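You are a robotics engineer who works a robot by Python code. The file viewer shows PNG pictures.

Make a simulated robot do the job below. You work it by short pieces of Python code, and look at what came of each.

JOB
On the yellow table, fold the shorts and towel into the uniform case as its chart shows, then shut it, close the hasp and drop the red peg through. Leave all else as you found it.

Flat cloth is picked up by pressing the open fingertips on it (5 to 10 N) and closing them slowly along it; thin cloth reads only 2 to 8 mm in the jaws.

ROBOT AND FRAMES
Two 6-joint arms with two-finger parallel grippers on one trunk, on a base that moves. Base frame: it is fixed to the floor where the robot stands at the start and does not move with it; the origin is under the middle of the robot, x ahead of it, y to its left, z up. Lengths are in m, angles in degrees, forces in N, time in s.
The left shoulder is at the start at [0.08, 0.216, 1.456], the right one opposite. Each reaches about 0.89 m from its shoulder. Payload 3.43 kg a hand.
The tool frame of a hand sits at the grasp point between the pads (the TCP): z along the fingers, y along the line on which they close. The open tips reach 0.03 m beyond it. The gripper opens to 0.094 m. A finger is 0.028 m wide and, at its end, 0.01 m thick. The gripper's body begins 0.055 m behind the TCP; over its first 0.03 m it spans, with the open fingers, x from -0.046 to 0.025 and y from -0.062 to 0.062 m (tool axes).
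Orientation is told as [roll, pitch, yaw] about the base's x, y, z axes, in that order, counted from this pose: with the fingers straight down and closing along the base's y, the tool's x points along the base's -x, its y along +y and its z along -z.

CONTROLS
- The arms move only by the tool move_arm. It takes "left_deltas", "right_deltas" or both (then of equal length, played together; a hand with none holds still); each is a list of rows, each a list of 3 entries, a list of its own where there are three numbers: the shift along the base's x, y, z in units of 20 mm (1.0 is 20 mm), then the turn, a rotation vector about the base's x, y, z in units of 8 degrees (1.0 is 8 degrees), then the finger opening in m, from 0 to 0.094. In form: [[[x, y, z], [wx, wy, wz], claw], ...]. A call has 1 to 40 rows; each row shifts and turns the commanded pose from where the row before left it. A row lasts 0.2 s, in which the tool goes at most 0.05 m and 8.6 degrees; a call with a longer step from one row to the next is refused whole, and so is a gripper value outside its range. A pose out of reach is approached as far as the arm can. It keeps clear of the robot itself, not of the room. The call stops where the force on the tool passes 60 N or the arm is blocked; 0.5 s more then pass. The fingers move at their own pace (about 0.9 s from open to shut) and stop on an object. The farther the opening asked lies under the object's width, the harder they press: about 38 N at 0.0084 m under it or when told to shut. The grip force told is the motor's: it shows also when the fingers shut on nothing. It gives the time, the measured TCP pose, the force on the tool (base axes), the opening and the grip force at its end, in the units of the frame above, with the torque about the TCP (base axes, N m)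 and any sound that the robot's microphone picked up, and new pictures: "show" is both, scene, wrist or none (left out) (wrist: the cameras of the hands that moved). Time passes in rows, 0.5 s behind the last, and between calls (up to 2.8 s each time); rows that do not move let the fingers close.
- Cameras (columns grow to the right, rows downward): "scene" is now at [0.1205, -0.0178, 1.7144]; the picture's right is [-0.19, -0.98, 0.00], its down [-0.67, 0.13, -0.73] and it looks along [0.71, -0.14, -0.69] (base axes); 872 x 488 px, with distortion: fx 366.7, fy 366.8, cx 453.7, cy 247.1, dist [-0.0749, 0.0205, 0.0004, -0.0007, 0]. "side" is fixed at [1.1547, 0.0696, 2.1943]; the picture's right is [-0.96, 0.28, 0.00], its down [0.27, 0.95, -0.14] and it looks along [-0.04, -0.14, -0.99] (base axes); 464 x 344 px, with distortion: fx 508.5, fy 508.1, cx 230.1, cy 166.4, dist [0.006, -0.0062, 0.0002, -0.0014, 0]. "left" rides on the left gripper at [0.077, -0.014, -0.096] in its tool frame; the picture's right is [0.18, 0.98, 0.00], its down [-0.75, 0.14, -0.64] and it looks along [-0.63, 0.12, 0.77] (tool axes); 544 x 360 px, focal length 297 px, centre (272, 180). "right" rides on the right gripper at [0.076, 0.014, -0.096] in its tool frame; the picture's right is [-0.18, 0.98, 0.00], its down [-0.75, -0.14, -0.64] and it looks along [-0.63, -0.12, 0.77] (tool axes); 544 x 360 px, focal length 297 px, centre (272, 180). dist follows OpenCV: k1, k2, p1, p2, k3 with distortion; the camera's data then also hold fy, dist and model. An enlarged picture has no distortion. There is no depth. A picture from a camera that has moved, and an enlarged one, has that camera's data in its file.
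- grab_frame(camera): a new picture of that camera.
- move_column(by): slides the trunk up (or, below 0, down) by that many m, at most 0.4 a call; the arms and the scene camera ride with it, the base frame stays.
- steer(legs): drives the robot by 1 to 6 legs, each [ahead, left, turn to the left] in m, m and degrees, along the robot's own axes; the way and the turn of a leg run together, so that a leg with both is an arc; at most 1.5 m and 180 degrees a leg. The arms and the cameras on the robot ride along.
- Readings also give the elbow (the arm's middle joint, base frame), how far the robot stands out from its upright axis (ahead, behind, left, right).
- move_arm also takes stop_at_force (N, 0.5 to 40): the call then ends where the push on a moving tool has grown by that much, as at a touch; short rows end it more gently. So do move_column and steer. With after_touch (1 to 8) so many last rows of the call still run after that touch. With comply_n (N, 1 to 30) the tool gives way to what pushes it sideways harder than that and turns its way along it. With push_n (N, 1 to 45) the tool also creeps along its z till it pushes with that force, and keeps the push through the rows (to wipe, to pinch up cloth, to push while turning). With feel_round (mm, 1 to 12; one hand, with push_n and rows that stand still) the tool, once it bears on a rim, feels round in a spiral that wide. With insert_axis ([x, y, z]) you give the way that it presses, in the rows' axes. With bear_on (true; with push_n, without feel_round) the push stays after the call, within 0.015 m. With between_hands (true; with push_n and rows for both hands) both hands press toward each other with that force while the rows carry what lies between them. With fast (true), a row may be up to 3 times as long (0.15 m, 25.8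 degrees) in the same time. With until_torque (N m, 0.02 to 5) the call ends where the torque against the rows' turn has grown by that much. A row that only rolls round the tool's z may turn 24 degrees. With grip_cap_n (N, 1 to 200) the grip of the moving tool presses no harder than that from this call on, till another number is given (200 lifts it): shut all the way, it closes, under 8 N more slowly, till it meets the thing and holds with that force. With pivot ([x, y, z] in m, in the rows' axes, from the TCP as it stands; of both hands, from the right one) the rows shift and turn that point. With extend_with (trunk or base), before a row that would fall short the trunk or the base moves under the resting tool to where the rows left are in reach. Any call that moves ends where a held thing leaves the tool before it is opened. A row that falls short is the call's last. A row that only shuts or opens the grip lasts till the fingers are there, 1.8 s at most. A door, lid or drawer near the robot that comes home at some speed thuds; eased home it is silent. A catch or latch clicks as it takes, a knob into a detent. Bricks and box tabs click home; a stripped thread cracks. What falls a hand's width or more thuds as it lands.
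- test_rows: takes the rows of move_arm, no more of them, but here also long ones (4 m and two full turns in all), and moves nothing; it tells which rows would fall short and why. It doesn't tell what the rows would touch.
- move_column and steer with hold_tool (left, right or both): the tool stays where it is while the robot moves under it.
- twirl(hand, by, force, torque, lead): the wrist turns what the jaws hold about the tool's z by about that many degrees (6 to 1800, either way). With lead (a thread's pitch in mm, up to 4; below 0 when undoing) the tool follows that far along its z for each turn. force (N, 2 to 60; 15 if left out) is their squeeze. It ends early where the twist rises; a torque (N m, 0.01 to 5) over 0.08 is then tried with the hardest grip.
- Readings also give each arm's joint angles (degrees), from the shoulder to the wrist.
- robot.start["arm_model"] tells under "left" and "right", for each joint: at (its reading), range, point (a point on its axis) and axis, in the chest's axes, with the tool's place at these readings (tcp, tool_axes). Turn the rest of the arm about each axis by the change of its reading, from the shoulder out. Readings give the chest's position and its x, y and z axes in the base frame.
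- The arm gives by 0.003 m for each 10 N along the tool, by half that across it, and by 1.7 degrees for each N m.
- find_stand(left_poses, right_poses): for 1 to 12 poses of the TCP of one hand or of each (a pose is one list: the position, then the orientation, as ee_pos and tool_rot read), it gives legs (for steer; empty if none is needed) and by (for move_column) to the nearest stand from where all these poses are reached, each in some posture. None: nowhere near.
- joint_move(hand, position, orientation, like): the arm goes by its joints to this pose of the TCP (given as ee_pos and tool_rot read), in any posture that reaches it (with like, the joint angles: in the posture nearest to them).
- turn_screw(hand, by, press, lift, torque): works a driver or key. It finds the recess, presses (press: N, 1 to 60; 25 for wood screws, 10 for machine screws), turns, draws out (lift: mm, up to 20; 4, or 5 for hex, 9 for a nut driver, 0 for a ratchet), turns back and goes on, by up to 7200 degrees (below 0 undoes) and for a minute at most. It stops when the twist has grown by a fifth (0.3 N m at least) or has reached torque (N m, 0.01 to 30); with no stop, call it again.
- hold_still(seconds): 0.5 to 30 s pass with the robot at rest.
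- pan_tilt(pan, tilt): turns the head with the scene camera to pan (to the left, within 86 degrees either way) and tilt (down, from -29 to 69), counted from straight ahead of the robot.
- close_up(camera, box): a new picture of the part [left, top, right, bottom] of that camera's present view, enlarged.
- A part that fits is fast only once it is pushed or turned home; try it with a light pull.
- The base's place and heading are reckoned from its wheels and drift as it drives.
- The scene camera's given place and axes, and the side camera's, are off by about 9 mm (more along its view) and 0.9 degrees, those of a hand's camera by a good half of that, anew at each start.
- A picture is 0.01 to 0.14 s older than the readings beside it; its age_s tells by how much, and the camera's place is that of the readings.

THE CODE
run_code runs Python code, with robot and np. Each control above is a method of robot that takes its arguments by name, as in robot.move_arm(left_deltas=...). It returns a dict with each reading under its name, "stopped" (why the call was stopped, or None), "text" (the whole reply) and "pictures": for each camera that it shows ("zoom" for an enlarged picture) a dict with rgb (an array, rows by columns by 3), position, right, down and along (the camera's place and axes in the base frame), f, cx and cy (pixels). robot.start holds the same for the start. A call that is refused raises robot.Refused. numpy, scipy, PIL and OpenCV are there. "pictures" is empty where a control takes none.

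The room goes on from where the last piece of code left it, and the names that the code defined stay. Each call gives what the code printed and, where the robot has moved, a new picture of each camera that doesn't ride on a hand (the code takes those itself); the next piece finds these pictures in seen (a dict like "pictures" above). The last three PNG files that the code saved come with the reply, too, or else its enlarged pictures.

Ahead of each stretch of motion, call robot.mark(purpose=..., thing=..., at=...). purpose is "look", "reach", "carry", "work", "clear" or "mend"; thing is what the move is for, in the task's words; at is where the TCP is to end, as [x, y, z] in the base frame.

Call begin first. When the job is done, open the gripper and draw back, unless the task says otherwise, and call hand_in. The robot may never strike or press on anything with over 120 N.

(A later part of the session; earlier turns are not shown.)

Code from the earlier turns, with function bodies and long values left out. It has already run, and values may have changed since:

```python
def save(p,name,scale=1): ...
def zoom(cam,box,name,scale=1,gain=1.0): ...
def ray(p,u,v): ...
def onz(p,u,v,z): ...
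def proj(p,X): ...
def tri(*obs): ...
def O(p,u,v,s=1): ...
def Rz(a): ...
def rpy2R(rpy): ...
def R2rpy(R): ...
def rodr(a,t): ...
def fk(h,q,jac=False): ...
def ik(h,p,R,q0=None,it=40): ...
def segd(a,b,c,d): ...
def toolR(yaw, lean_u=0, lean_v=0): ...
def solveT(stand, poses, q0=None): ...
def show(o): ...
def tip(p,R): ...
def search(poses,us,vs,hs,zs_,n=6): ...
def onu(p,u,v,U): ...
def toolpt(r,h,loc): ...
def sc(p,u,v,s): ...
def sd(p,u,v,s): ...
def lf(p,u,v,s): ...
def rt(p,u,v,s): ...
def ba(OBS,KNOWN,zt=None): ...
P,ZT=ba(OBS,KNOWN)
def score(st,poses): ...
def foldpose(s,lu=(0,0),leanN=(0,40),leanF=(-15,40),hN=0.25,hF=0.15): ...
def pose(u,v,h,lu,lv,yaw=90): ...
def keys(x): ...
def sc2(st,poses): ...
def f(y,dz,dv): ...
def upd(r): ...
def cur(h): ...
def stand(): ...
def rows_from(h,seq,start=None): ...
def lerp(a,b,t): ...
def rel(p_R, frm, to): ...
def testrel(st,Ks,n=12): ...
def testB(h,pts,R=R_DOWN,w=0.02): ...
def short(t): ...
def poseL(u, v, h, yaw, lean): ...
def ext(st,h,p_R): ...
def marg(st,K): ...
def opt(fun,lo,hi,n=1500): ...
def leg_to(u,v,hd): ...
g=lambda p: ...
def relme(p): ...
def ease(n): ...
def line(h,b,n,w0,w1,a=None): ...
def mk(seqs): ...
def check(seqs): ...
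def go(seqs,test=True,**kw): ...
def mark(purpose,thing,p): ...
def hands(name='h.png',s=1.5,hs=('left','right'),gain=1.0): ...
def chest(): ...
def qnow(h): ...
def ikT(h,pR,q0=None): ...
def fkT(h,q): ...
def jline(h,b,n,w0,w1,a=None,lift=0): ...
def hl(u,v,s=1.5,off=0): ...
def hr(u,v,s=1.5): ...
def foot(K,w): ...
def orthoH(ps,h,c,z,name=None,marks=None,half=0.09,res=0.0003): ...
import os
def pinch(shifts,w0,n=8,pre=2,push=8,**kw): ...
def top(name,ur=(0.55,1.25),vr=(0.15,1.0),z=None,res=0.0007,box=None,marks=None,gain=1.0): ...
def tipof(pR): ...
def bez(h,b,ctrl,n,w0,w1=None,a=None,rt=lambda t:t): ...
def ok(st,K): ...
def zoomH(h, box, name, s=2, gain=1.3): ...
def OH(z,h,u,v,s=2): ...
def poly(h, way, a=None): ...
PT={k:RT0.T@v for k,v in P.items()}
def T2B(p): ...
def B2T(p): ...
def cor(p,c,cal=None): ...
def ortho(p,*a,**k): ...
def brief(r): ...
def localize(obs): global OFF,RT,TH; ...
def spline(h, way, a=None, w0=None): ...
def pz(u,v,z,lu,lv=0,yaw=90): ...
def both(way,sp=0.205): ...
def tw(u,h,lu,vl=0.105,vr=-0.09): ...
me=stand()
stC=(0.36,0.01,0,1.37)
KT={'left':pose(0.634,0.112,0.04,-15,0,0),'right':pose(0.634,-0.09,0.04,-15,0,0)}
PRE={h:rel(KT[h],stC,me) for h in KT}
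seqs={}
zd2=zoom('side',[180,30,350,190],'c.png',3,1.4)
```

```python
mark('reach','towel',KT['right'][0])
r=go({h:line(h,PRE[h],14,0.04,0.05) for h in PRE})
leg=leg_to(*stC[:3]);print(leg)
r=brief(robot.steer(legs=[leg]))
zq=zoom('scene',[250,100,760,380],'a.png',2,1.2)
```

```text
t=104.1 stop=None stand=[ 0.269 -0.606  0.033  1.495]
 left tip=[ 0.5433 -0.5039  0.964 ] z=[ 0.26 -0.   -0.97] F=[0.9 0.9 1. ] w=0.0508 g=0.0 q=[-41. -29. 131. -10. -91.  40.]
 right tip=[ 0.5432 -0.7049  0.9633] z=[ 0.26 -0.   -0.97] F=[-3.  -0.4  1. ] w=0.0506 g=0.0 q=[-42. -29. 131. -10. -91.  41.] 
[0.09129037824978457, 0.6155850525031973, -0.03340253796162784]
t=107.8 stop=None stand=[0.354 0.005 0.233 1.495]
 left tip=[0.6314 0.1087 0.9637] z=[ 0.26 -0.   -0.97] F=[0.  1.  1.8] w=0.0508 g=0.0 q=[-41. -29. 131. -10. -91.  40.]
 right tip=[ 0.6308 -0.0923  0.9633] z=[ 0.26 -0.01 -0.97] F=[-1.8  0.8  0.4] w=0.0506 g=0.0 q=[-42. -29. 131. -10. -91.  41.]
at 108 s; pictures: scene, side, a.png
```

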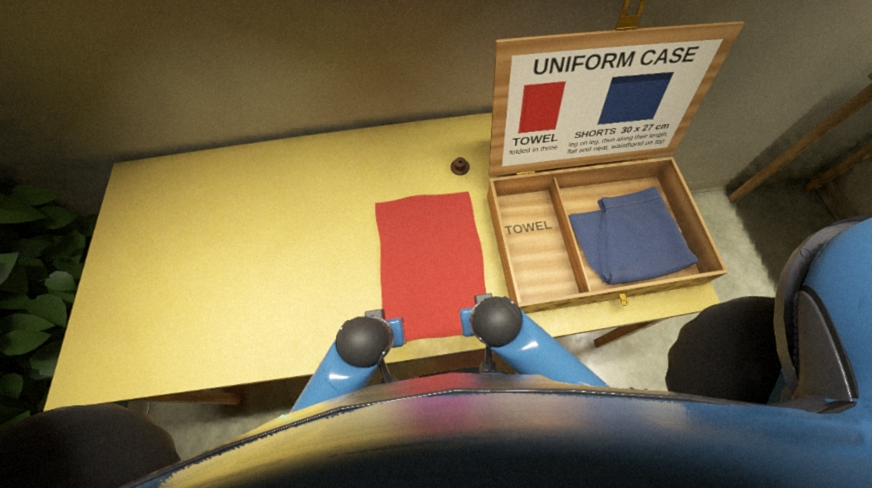

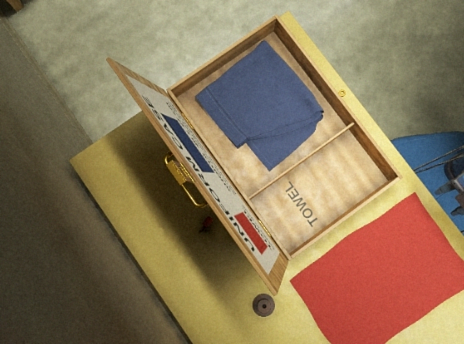

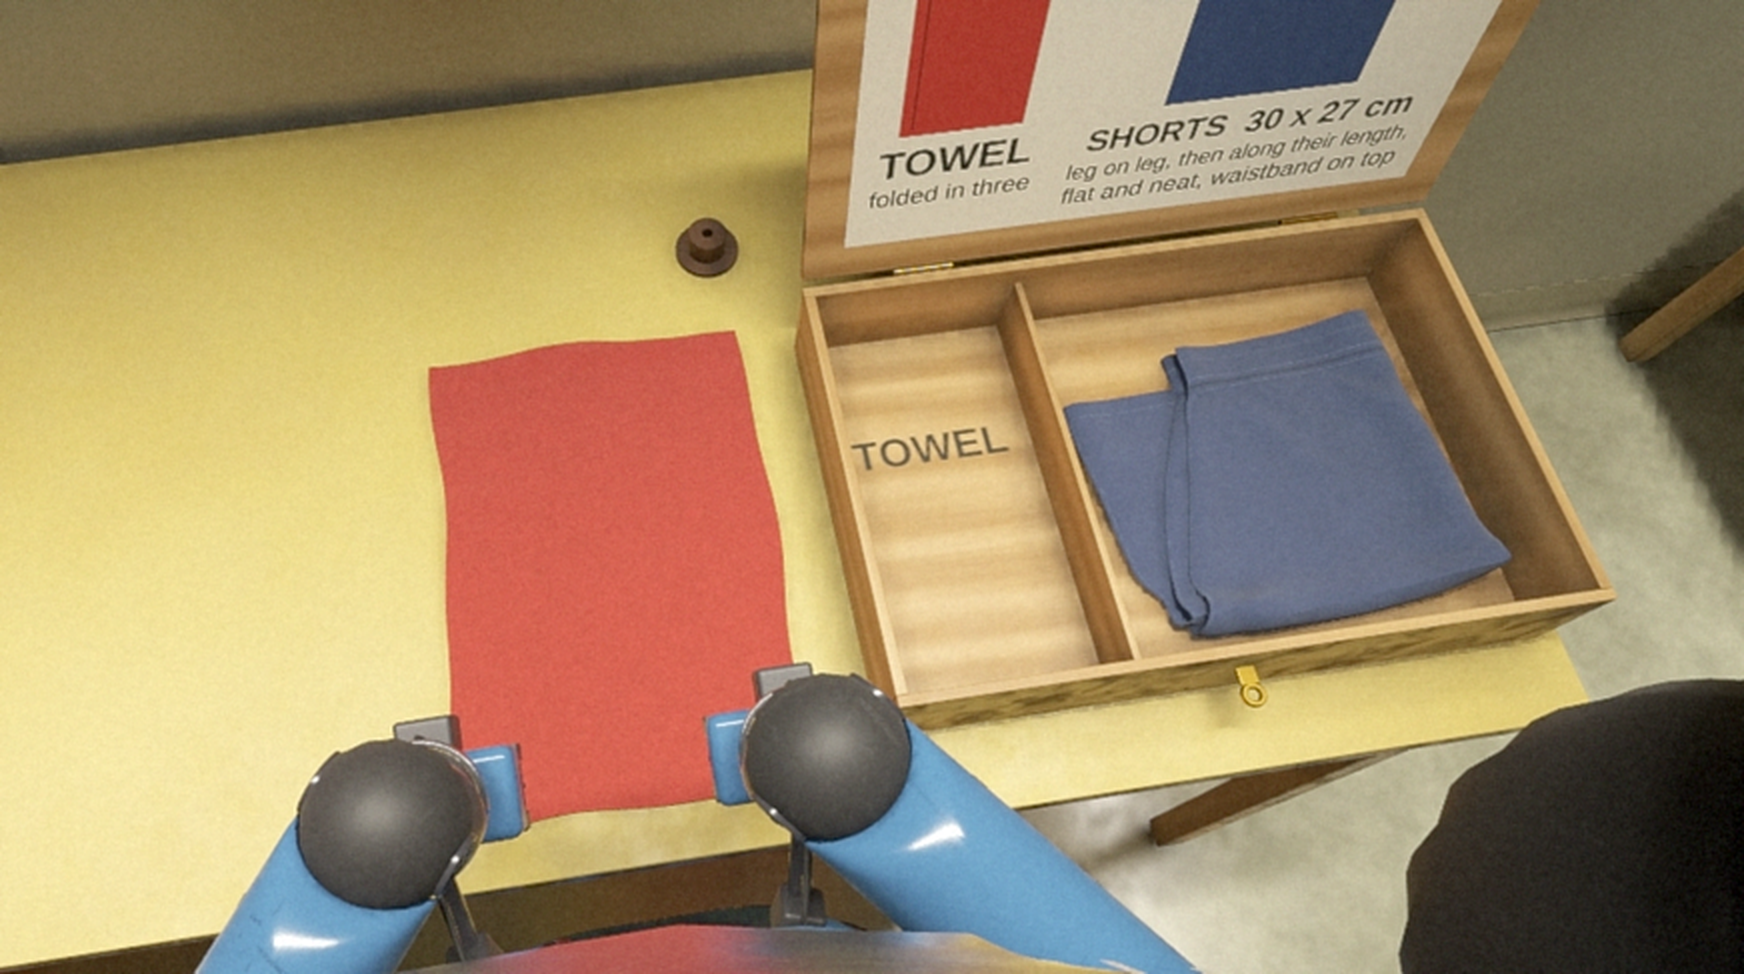

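```python
q=cor(zq,'scene')
localize([(O(q,803,290,2),PT['rim_BL']),(O(q,735,331,2),PT['towel_BR']),(O(q,1615,598,2),PT['rim_FR']),(O(q,1422,209,2),PT['rim_BR']),(O(q,1254,693,2),PT['staple']),(O(q,707,233,2),PT['stand']),(O(q,1019,284,2),PT['div_B'])])
r=brief(robot.move_column(by=-0.125))
H14=hands('a.png',gain=1.0)
K={'left':pose(0.636,0.112,0.005,-15,0,0),'right':pose(0.634,-0.088,0.005,-15,0,0)}
def two(H,cs,z,marks,name,half=0.07,res=0.00025):
    ims=[orthoH(H,h,cs[h],z,marks=marks.get(h),half=half,res=res) for h in cs];os.remove('_t.png');n=min(i.shape[0] for i in ims);save(np.concatenate([i[:n] for i in ims],1),name)
two(H14,{'left':(0.64,0.11),'right':(0.64,-0.09)},ZT+0.001,{h:foot(K[h],0.05) for h in K},'b.png')
```

```text
frame [0.0017 0.0022] 17.925876968148337 res mm [1.7 1.4 1.5 1.5 0.4 0.7 1.2]
t=109.9 stop=None stand=[0.353 0.008 0.574 1.371]
 left tip=[0.6292 0.1118 0.8399] z=[ 0.26  0.   -0.97] F=[0. 2. 2.] w=0.0508 g=0.1 q=[-41. -29. 131. -10. -91.  40.]
 right tip=[ 0.6298 -0.0894  0.839 ] z=[ 0.26 -0.   -0.97] F=[-1.3  2.2  0.9] w=0.0506 g=0.1 q=[-42. -29. 131. -10. -91.  41.]
at 110 s; pictures: scene, side, a.png, b.png
```

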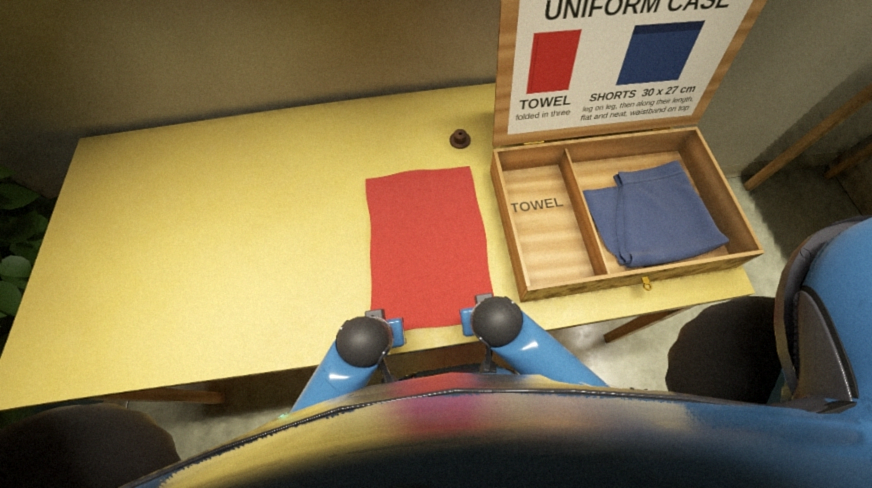

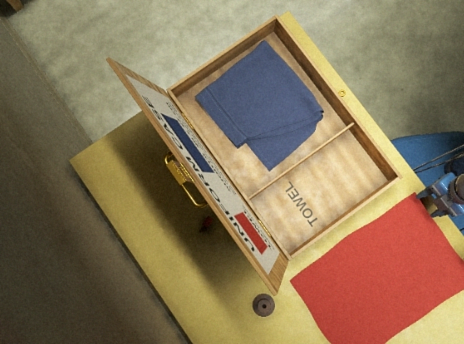

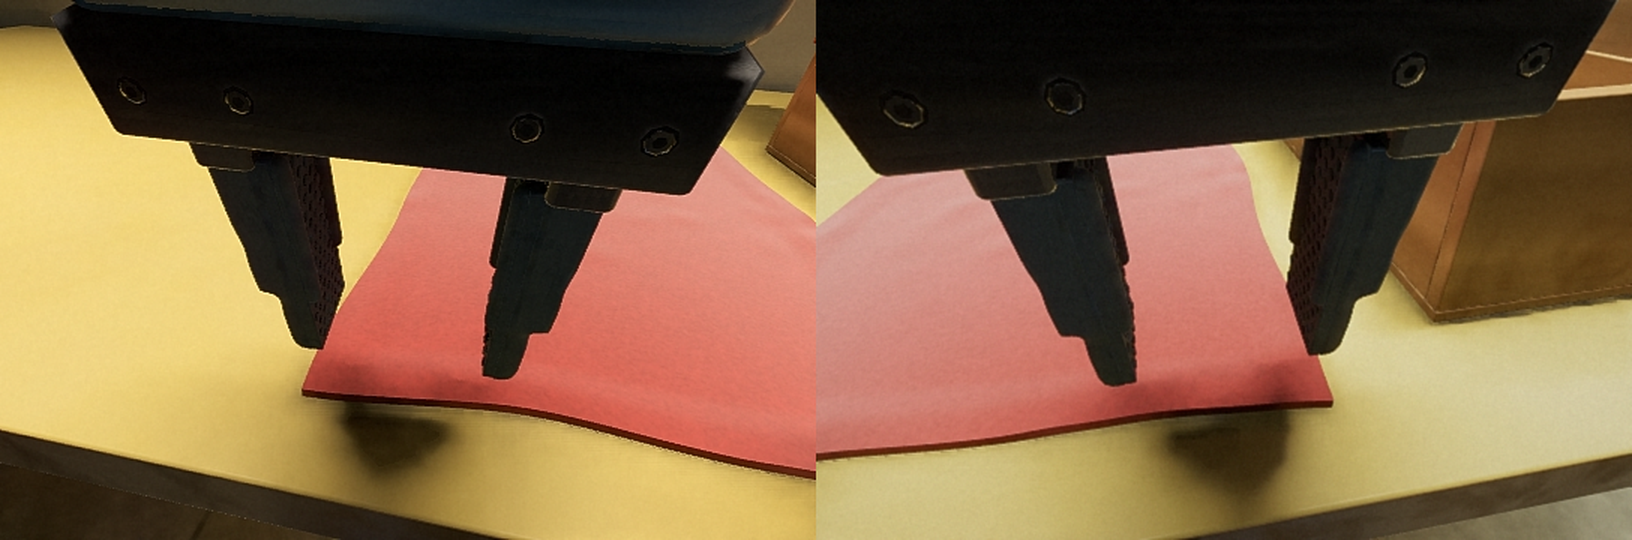

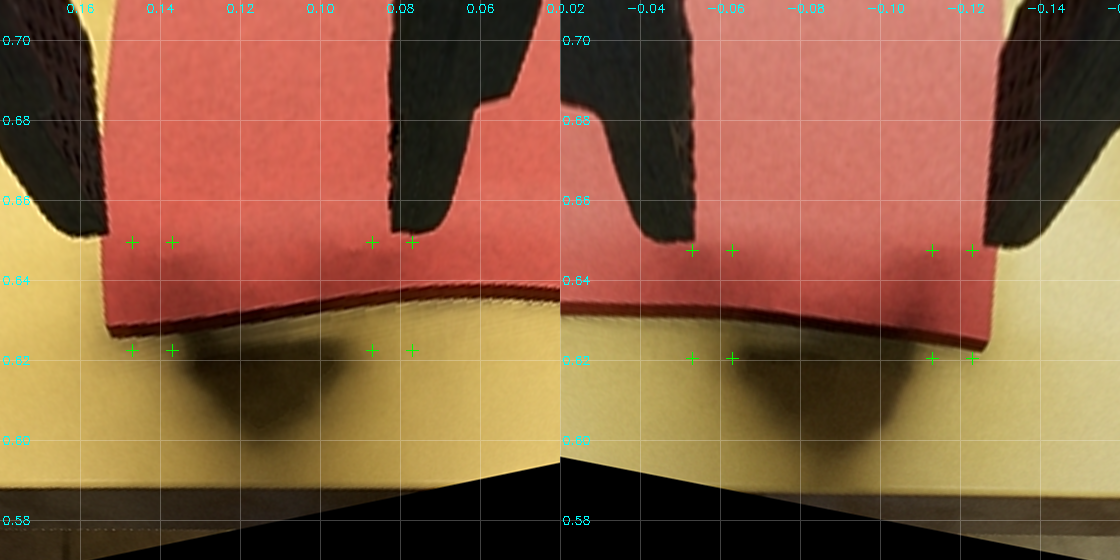

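```python
K={'left':pose(0.637,0.1155,0.006,2,0,0),'right':pose(0.633,-0.090,0.006,2,0,0)}
seqs={h:line(h,K[h],5,0.05,0.045)+[K[h]+(0.045,)]*3 for h in K}
r=go(seqs,push_n=7)
mark('work','towel',K['right'][0]+[0,0.018,0])
r=pinch({'left':[0,-0.018,0],'right':[0,0.018,0]},0.045,n=6,pre=2,push=7)
H15=hands('a.png',gain=1.3)
```

```text
t=112.2 stop=None stand=[0.353 0.008 0.574 1.371]
 left tip=[0.6354 0.1158 0.8129] z=[-0.03 -0.   -1.  ] F=[0.  0.7 1.9] w=0.0448 g=0.1 q=[ -28.  -19.  121.    1. -104.   28.]
 right tip=[ 0.6328 -0.0888  0.804 ] z=[-0.03 -0.   -1.  ] F=[-0.5  0.5  5.7] w=0.0445 g=0.0 q=[ -30.  -19.  120.    1. -102.   30.] {'left_mean force': [-0.33, 0.63, 1.87], 'right_mean force': [-0.71, 0.35, 2.61]}
t=114.5 stop=None stand=[0.353 0.008 0.574 1.371]
 left tip=[0.6348 0.0981 0.8084] z=[-0.03 -0.   -1.  ] F=[0.4 0.2 2.7] w=0.0000 g=29.2 q=[ -32.  -18.  120.    1. -104.   32.]
 right tip=[ 0.6328 -0.0708  0.804 ] z=[-0.03 -0.   -1.  ] F=[-0.1 -1.2  7.1] w=0.0038 g=37.6 q=[ -34.  -18.  119.    1. -103.   34.] {'left_mean force': [0.24, 0.78, 2.4], 'right_mean force': [0.61, -1.45, 7.31]}
at 115 s; pictures: scene, side, a.png
```

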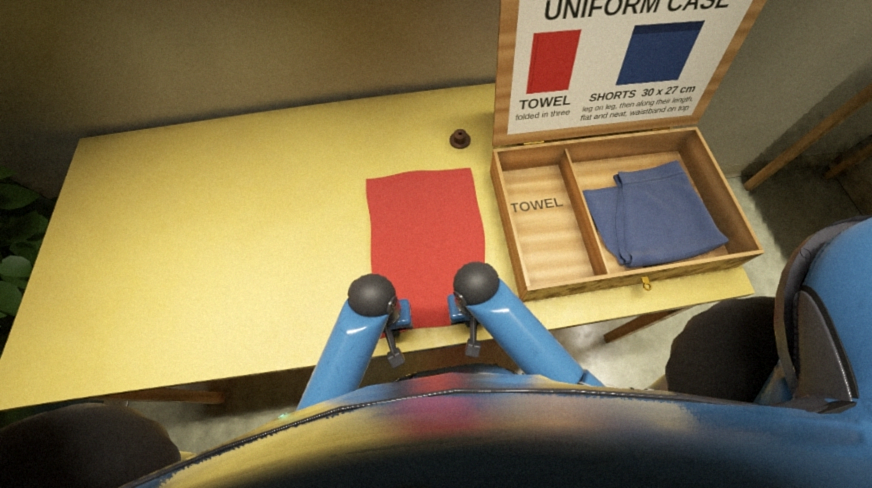

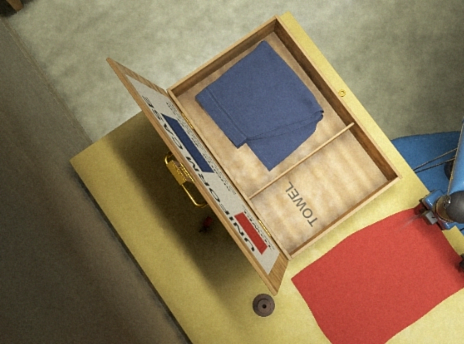

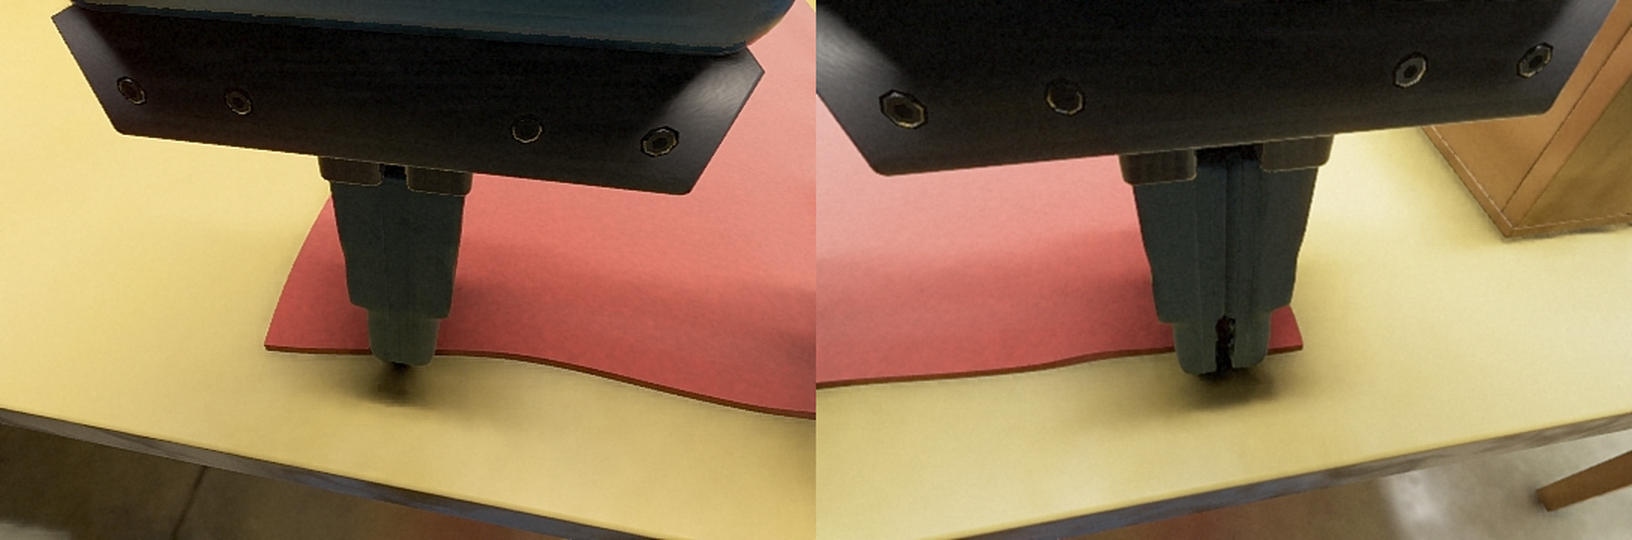

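```python
mark('mend','towel',K['left'][0])
Kl=pose(0.637,0.1155,0.004,2,0,0)
a=cur('left');mid=pose(0.637,0.1155,0.011,2,0,0)
r=go({'left':line('left',mid,4,0.02,0.045)+line('left',Kl,3,0.045,0.045,a=mid)})
```

```text
t=116.3 stop=None stand=[0.353 0.008 0.574 1.371]
 left tip=[0.6373 0.1148 0.8035] z=[-0.04  0.   -1.  ] F=[0.4 0.1 8.2] w=0.0449 g=0.0 q=[ -28.  -18.  119.    1. -103.   27.]
 right tip=[ 0.6328 -0.0707  0.804 ] z=[-0.03 -0.   -1.  ] F=[ 0.3 -0.9  6.9] w=0.0038 g=38.1 q=[ -34.  -18.  119.    1. -102.   34.]
at 116 s; pictures: scene, side
```

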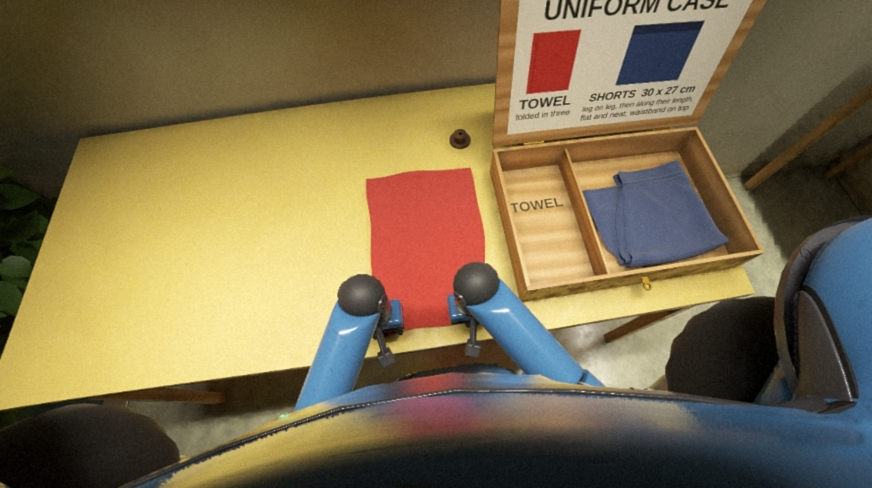

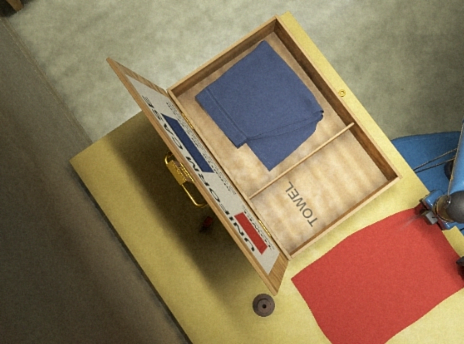

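```python
r=pinch({'left':[0,-0.018,0]},0.045,n=6,pre=1,push=8)
H15=hands('a.png',gain=1.3)
zp=top('b.png',ur=(0.55,1.15),vr=(-0.25,0.25),z=ZT+0.004,res=0.0006)
```

```text
t=118.2 stop=None stand=[0.353 0.008 0.574 1.371]
 left tip=[0.6375 0.0973 0.8038] z=[-0.04 -0.   -1.  ] F=[0.3 3.4 8.4] w=0.0061 g=15.3 q=[ -31.  -17.  118.    1. -103.   31.]
 right tip=[ 0.6326 -0.0705  0.804 ] z=[-0.03 -0.   -1.  ] F=[ 0.2 -0.7  6.7] w=0.0038 g=38.1 q=[ -34.  -18.  119.    1. -102.   34.] {'left_mean force': [-0.86, 3.13, 8.56], 'right_mean force': [0.19, -0.55, 6.84]}
at 118 s; pictures: scene, side, a.png, b.png
```

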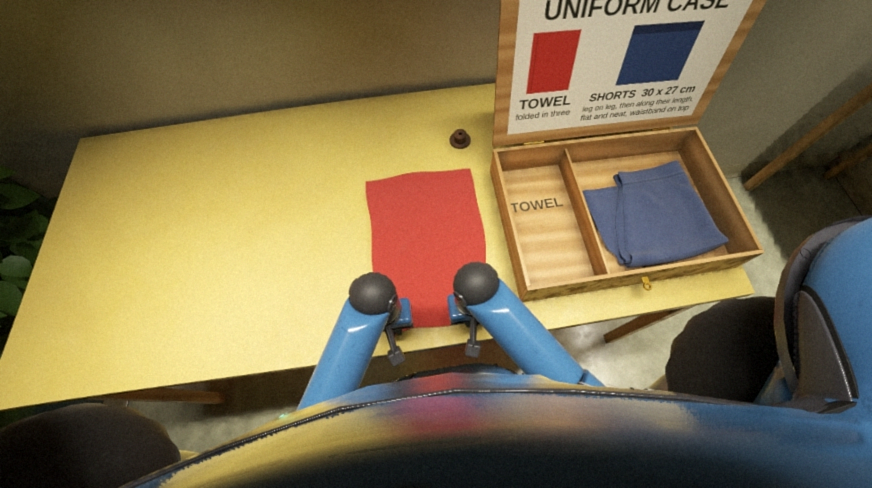

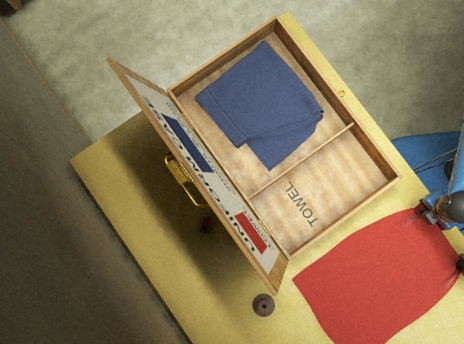

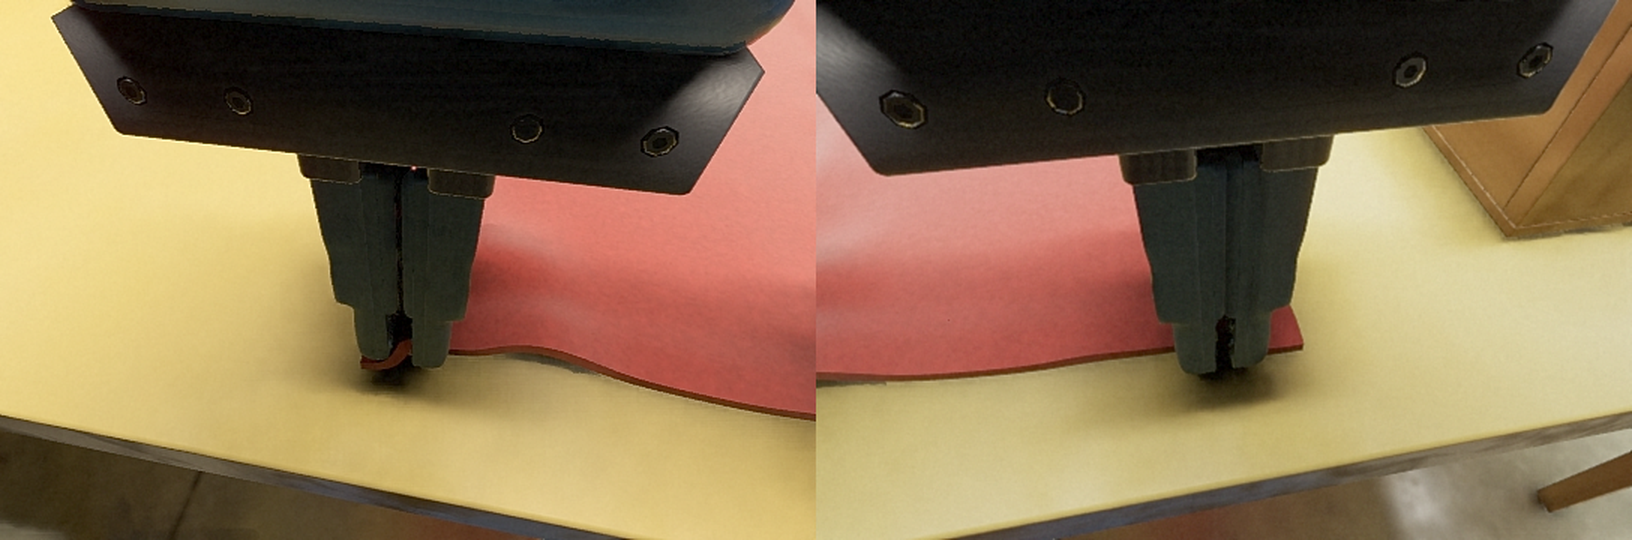

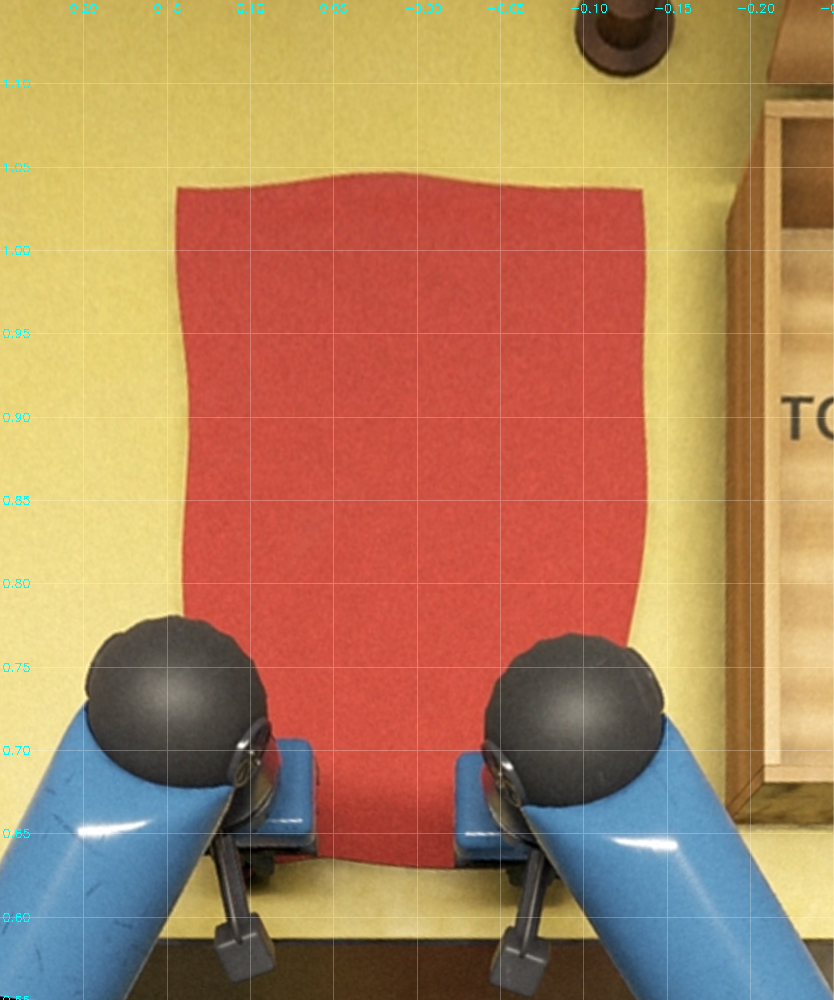

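```python
def twway(way,vl,vr,du=(0,0),w0=0):
    return {'left':spline('left',[(pose(u+du[0],vl+dv,h,l,0,0),n,w) for u,h,l,dv,n,w in way],w0=w0),'right':spline('right',[(pose(u+du[1],vr-dv,h,l,0,0),n,w) for u,h,l,dv,n,w in way],w0=w0)}
way=[(0.672,0.068,-5,0.003,5,0),(0.75,0.112,-7,0.004,5,0),(0.808,0.066,9,0.004,5,0),(0.853,0.026,30,0.004,5,0)]
seqs=twway(way,0.094,-0.074,(0.002,-0.002))
print(check(seqs))
```

```text
left hand would fall short: row 13, 14, 15, 16, 17, 18, 19, 20 (row 13: joint 5 at its end (1 is at the shoulder); short by 0.017 m and 4.0 degrees; another posture of the arm reaches the last pose; with extend_with the robot looks for a place from which the rows are in reach)
right hand would fall short: row 12, 13, 14, 15, 16, 17, 18, 19, 20 (row 12: joint 5 at its end (1 is at the shoulder); short by 0.007 m and 2.0 degrees; another posture of the arm reaches the last pose; with extend_with the robot looks for a place from which the rows are in reach)
False
at 118 s; pictures: scene, side
```

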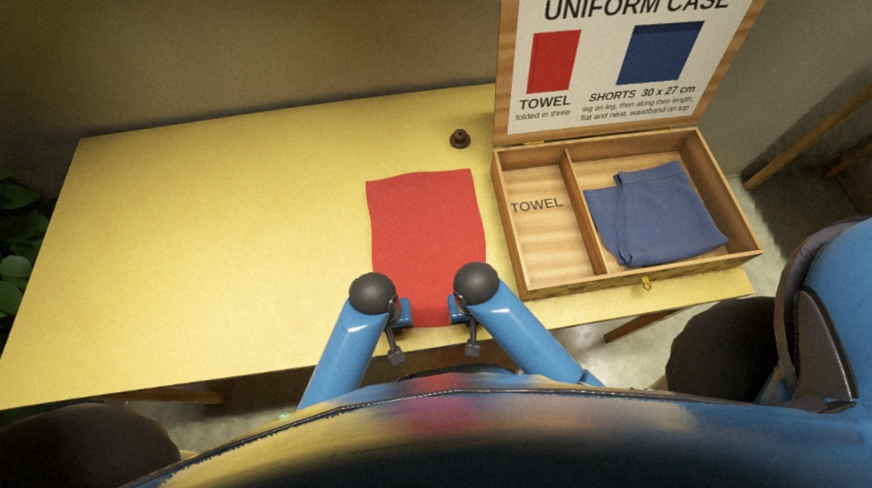

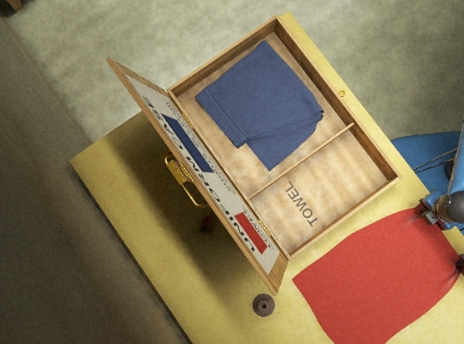

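```python
me=stand()
def maxlean(u,h,lo=-30,hi=45):
    good=[l for l in range(lo,hi) if marg(me,{'left':pose(u,0.098,h,l,0,0),'right':pose(u,-0.078,h,l,0,0)})[0]>-0.05]
    return (min(good),max(good)) if good else None
for u,h in [(0.672,0.068),(0.75,0.112),(0.808,0.066),(0.835,0.04),(0.853,0.024)]: print(u,h,maxlean(u,h))
way=[(0.672,0.068,-5,0.003,5,0),(0.75,0.112,-9,0.004,5,0),(0.808,0.066,1,0.004,5,0),(0.853,0.024,16,0.004,5,0)]
seqs=twway(way,0.094,-0.074,(0.002,-0.002))
mark('work','towel',seqs['right'][-1][0])
r=go(seqs)
H16=hands('a.png',gain=1.3)
zd2=zoom('side',[280,180,464,344],'b.png',2.5,1.2)
```

```text
0.672 0.068 (-30, -1)
0.75 0.112 (-30, -10)
0.808 0.066 (-30, 2)
0.835 0.04 (-30, 11)
0.853 0.024 (-30, 36)
t=122.8 stop=None stand=[0.353 0.008 0.574 1.371]
 left tip=[0.8542 0.0974 0.8202] z=[-0.28  0.   -0.96] F=[-0.3 -0.6  2.4] w=0.0046 g=38.1 q=[ -15.   24.   71.    4. -110.   16.]
 right tip=[ 0.851  -0.0789  0.8205] z=[-0.28  0.   -0.96] F=[1.  0.1 2.6] w=0.0038 g=38.2 q=[ -14.   23.   72.    5. -111.   16.]
at 123 s; pictures: scene, side, a.png, b.png
```

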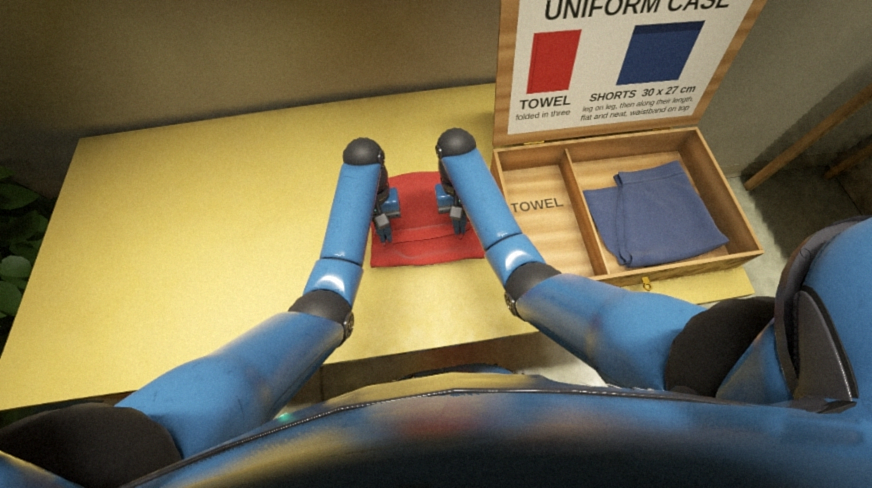

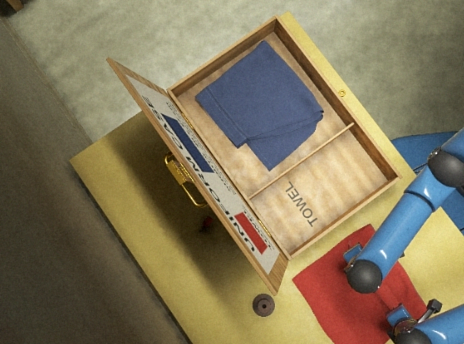

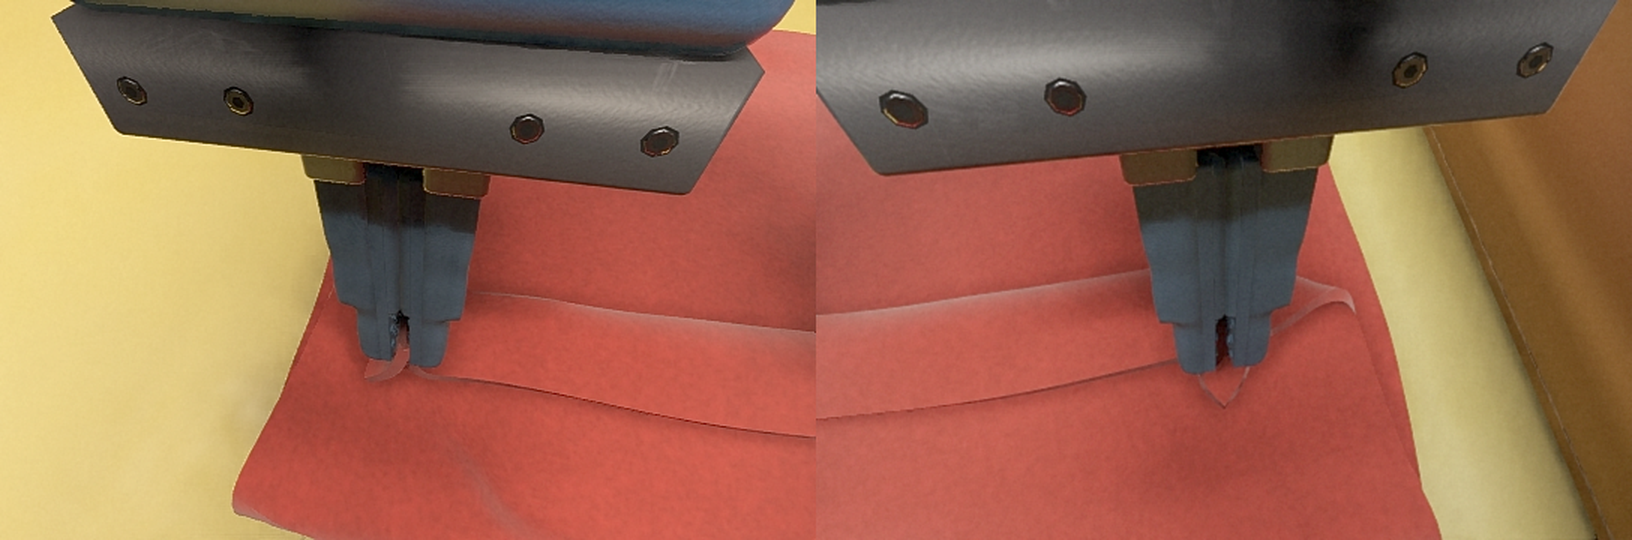

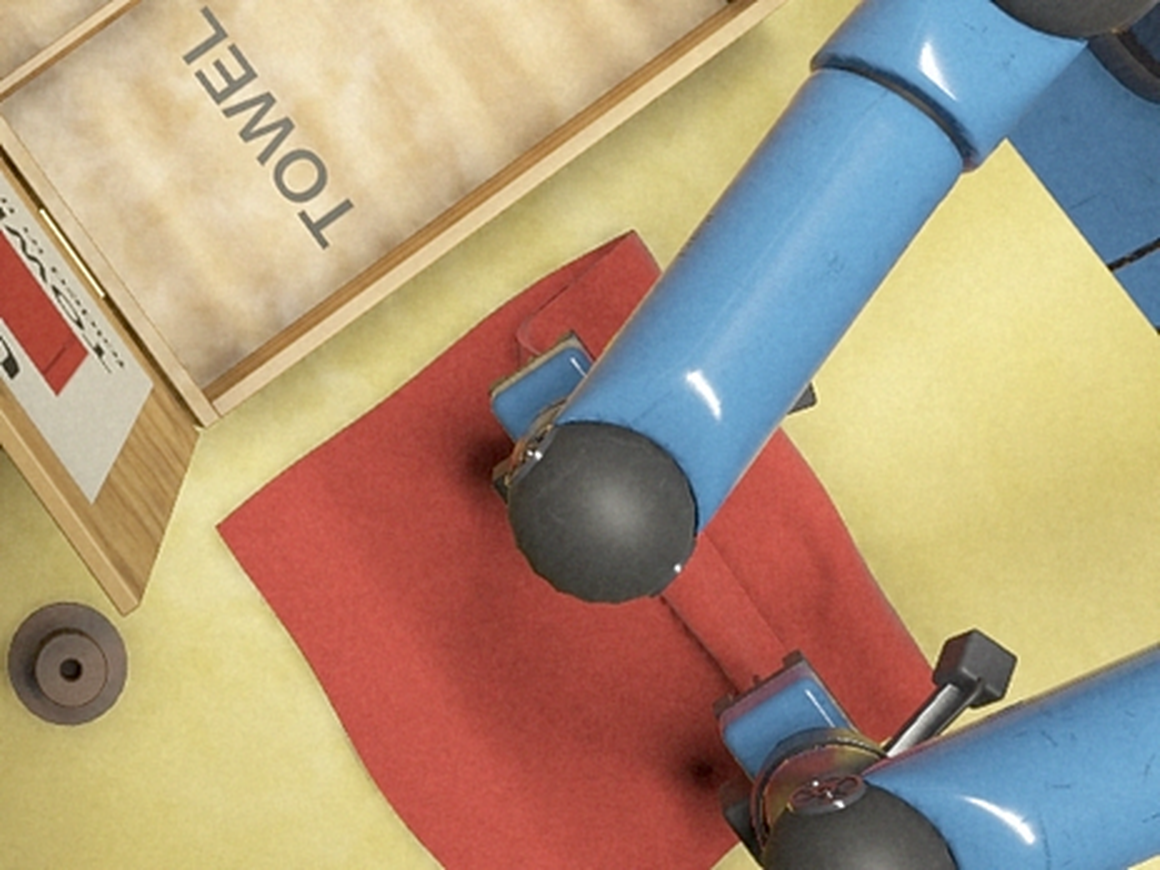

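```python
zp=top('b.png',ur=(0.65,1.1),vr=(-0.22,0.22),z=ZT+0.007,res=0.0005,gain=1.0)
two(H16,{'left':(0.83,0.09),'right':(0.83,-0.08)},ZT+0.012,{},'a.png',half=0.09,res=0.0003)
```

```text
at 123 s; pictures: b.png, a.png
```

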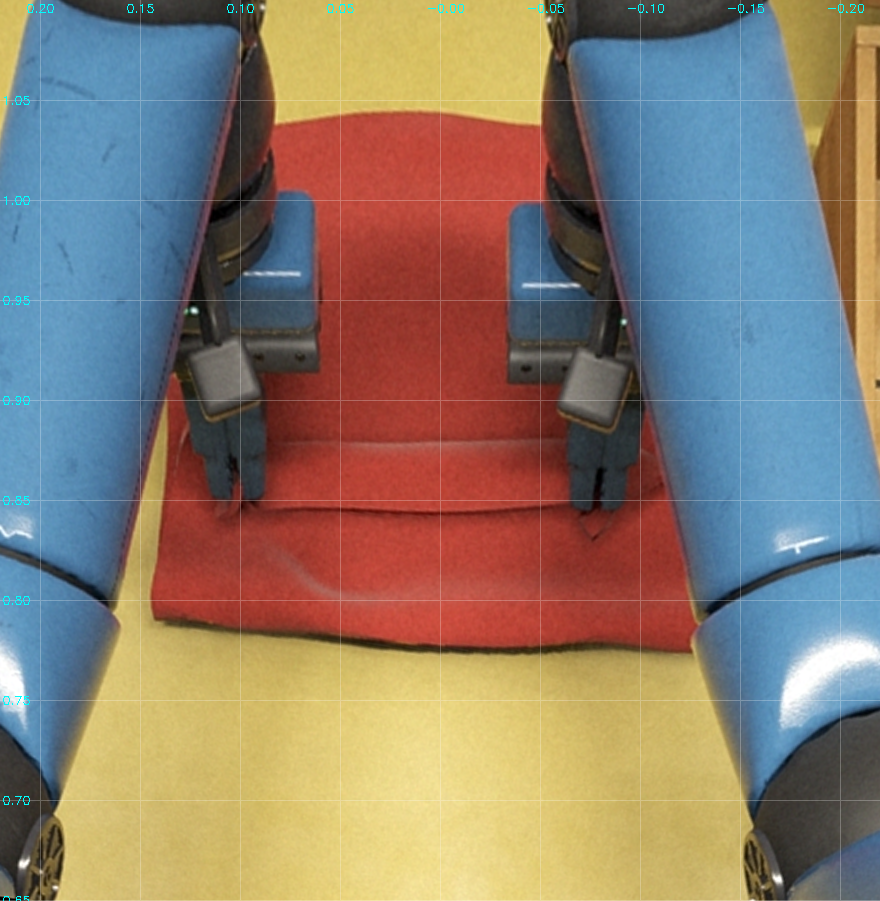

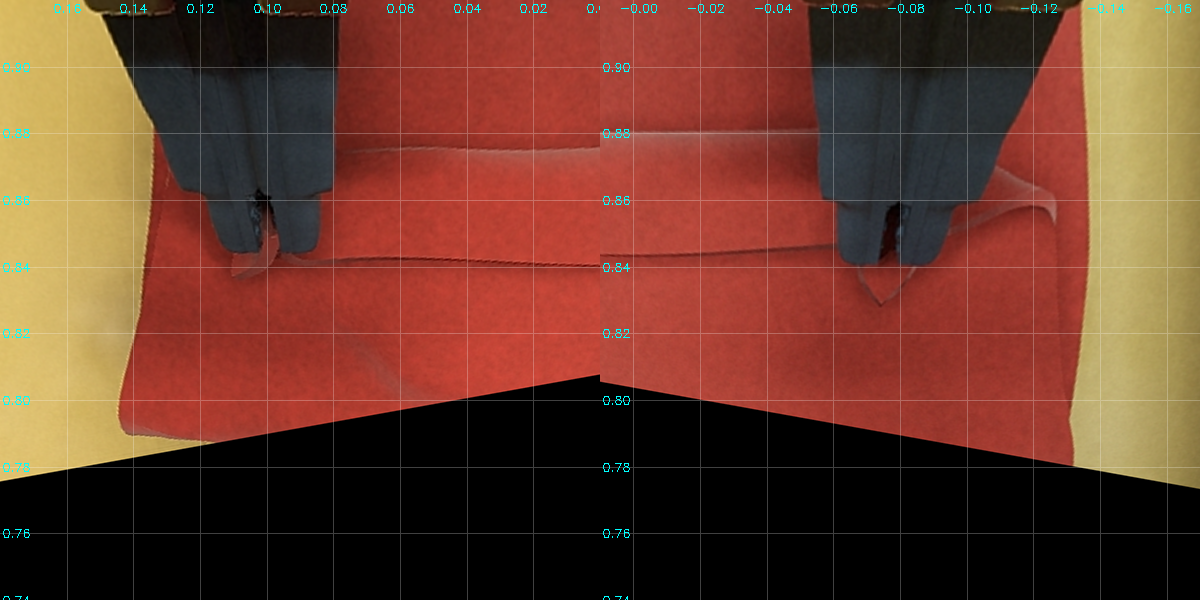

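```python
way=[(0.80,0.075,0,0.004,4,0),(0.752,0.122,-12,0.004,4,0),(0.768,0.075,-4,0.004,4,0),(0.803,0.04,5,0.004,3,0),(0.829,0.023,11,0.004,3,0)]
seqs=twway(way,0.0935,-0.0745)
mark('mend','towel',seqs['right'][-1][0])
r=go(seqs)
H16=hands('a.png',gain=1.3)
zp=top('b.png',ur=(0.65,1.1),vr=(-0.22,0.22),z=ZT+0.007,res=0.0005,gain=1.0)
```

```text
t=127.5 stop=None stand=[0.353 0.008 0.574 1.371]
 left tip=[0.8303 0.0973 0.8201] z=[-0.19  0.   -0.98] F=[0.  0.7 2.7] w=0.0044 g=37.6 q=[ -17.   17.   83.    3. -110.   17.]
 right tip=[ 0.829  -0.0785  0.8199] z=[-0.19  0.   -0.98] F=[ 0.9 -0.5  0.1] w=0.0038 g=38.0 q=[ -16.   16.   84.    3. -110.   17.]
at 128 s; pictures: scene, side, a.png, b.png
```

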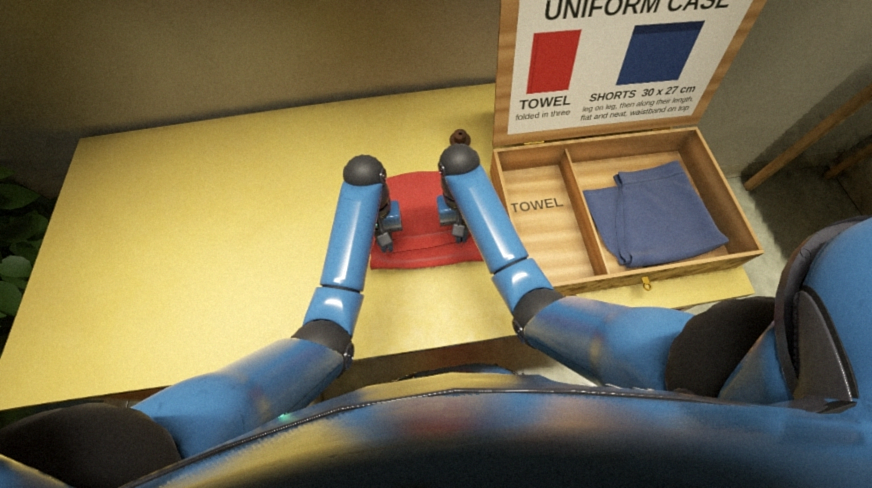

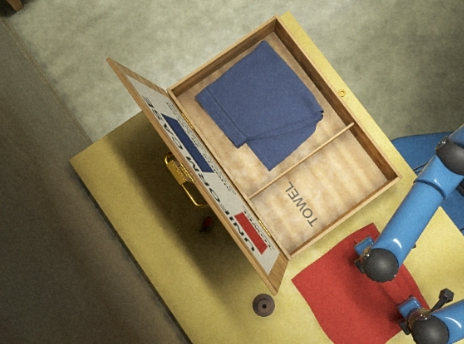

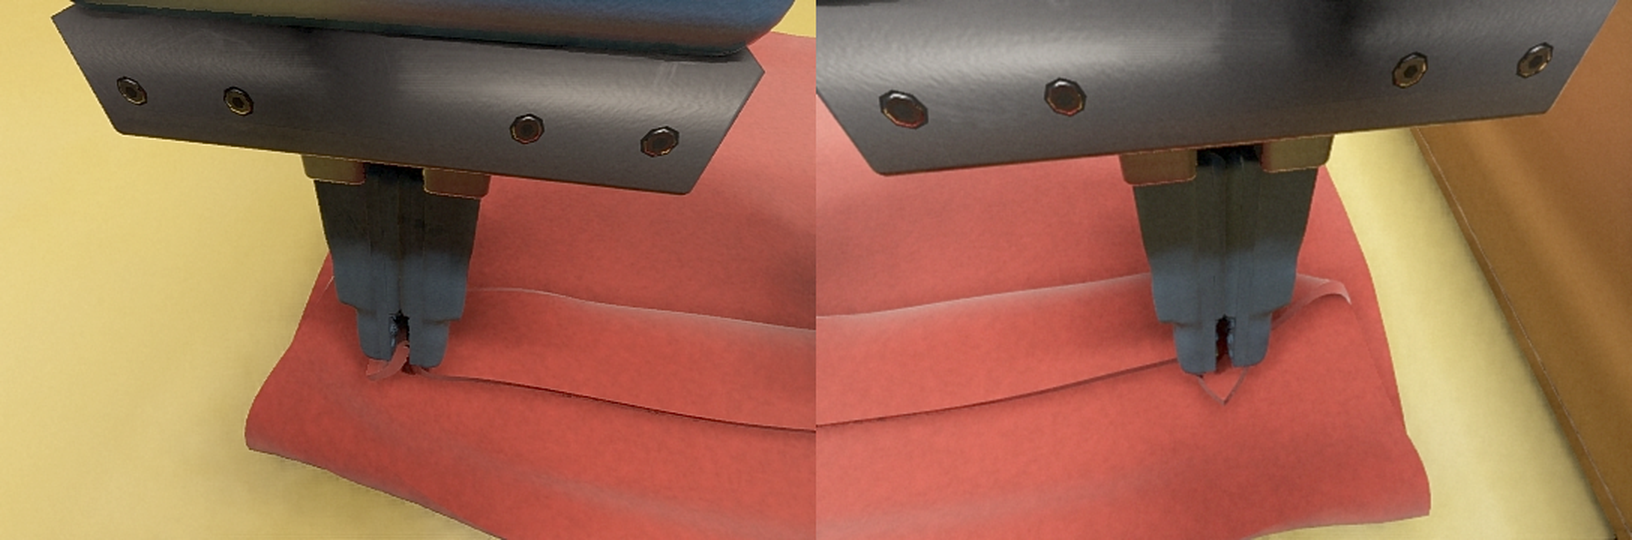

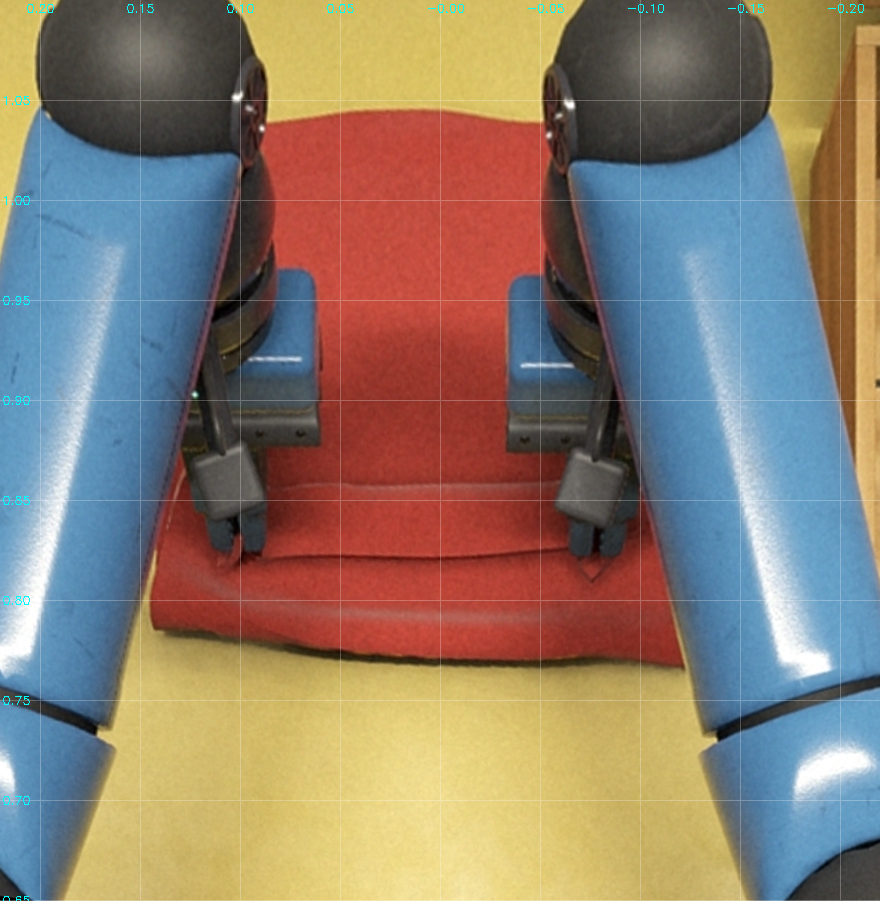

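```python
way=[(0.83,0.023,11,0.016,4,0.045),(0.83,0.024,11,0.018,1,0.045),(0.826,0.05,5,0.016,3,0.05)]
seqs=twway(way,0.0973,-0.0785,w0=0.008)
mark('clear','towel',seqs['right'][-1][0])
r=go(seqs)
H16=hands('a.png',gain=1.3)
zp=top('b.png',ur=(0.65,1.1),vr=(-0.22,0.22),z=ZT+0.007,res=0.0005,gain=1.0)
```

```text
t=130.6 stop=None stand=[0.353 0.008 0.574 1.371]
 left tip=[0.8255 0.1139 0.8483] z=[-0.09  0.   -1.  ] F=[0.6 0.2 0.7] w=0.0502 g=0.1 q=[ -16.   12.   95.    1. -112.   16.]
 right tip=[ 0.8264 -0.0943  0.8488] z=[-0.09 -0.   -1.  ] F=[-0.7  0.  -0.8] w=0.0503 g=0.0 q=[ -15.   12.   95.    1. -112.   16.]
at 131 s; pictures: scene, side, a.png, b.png
```

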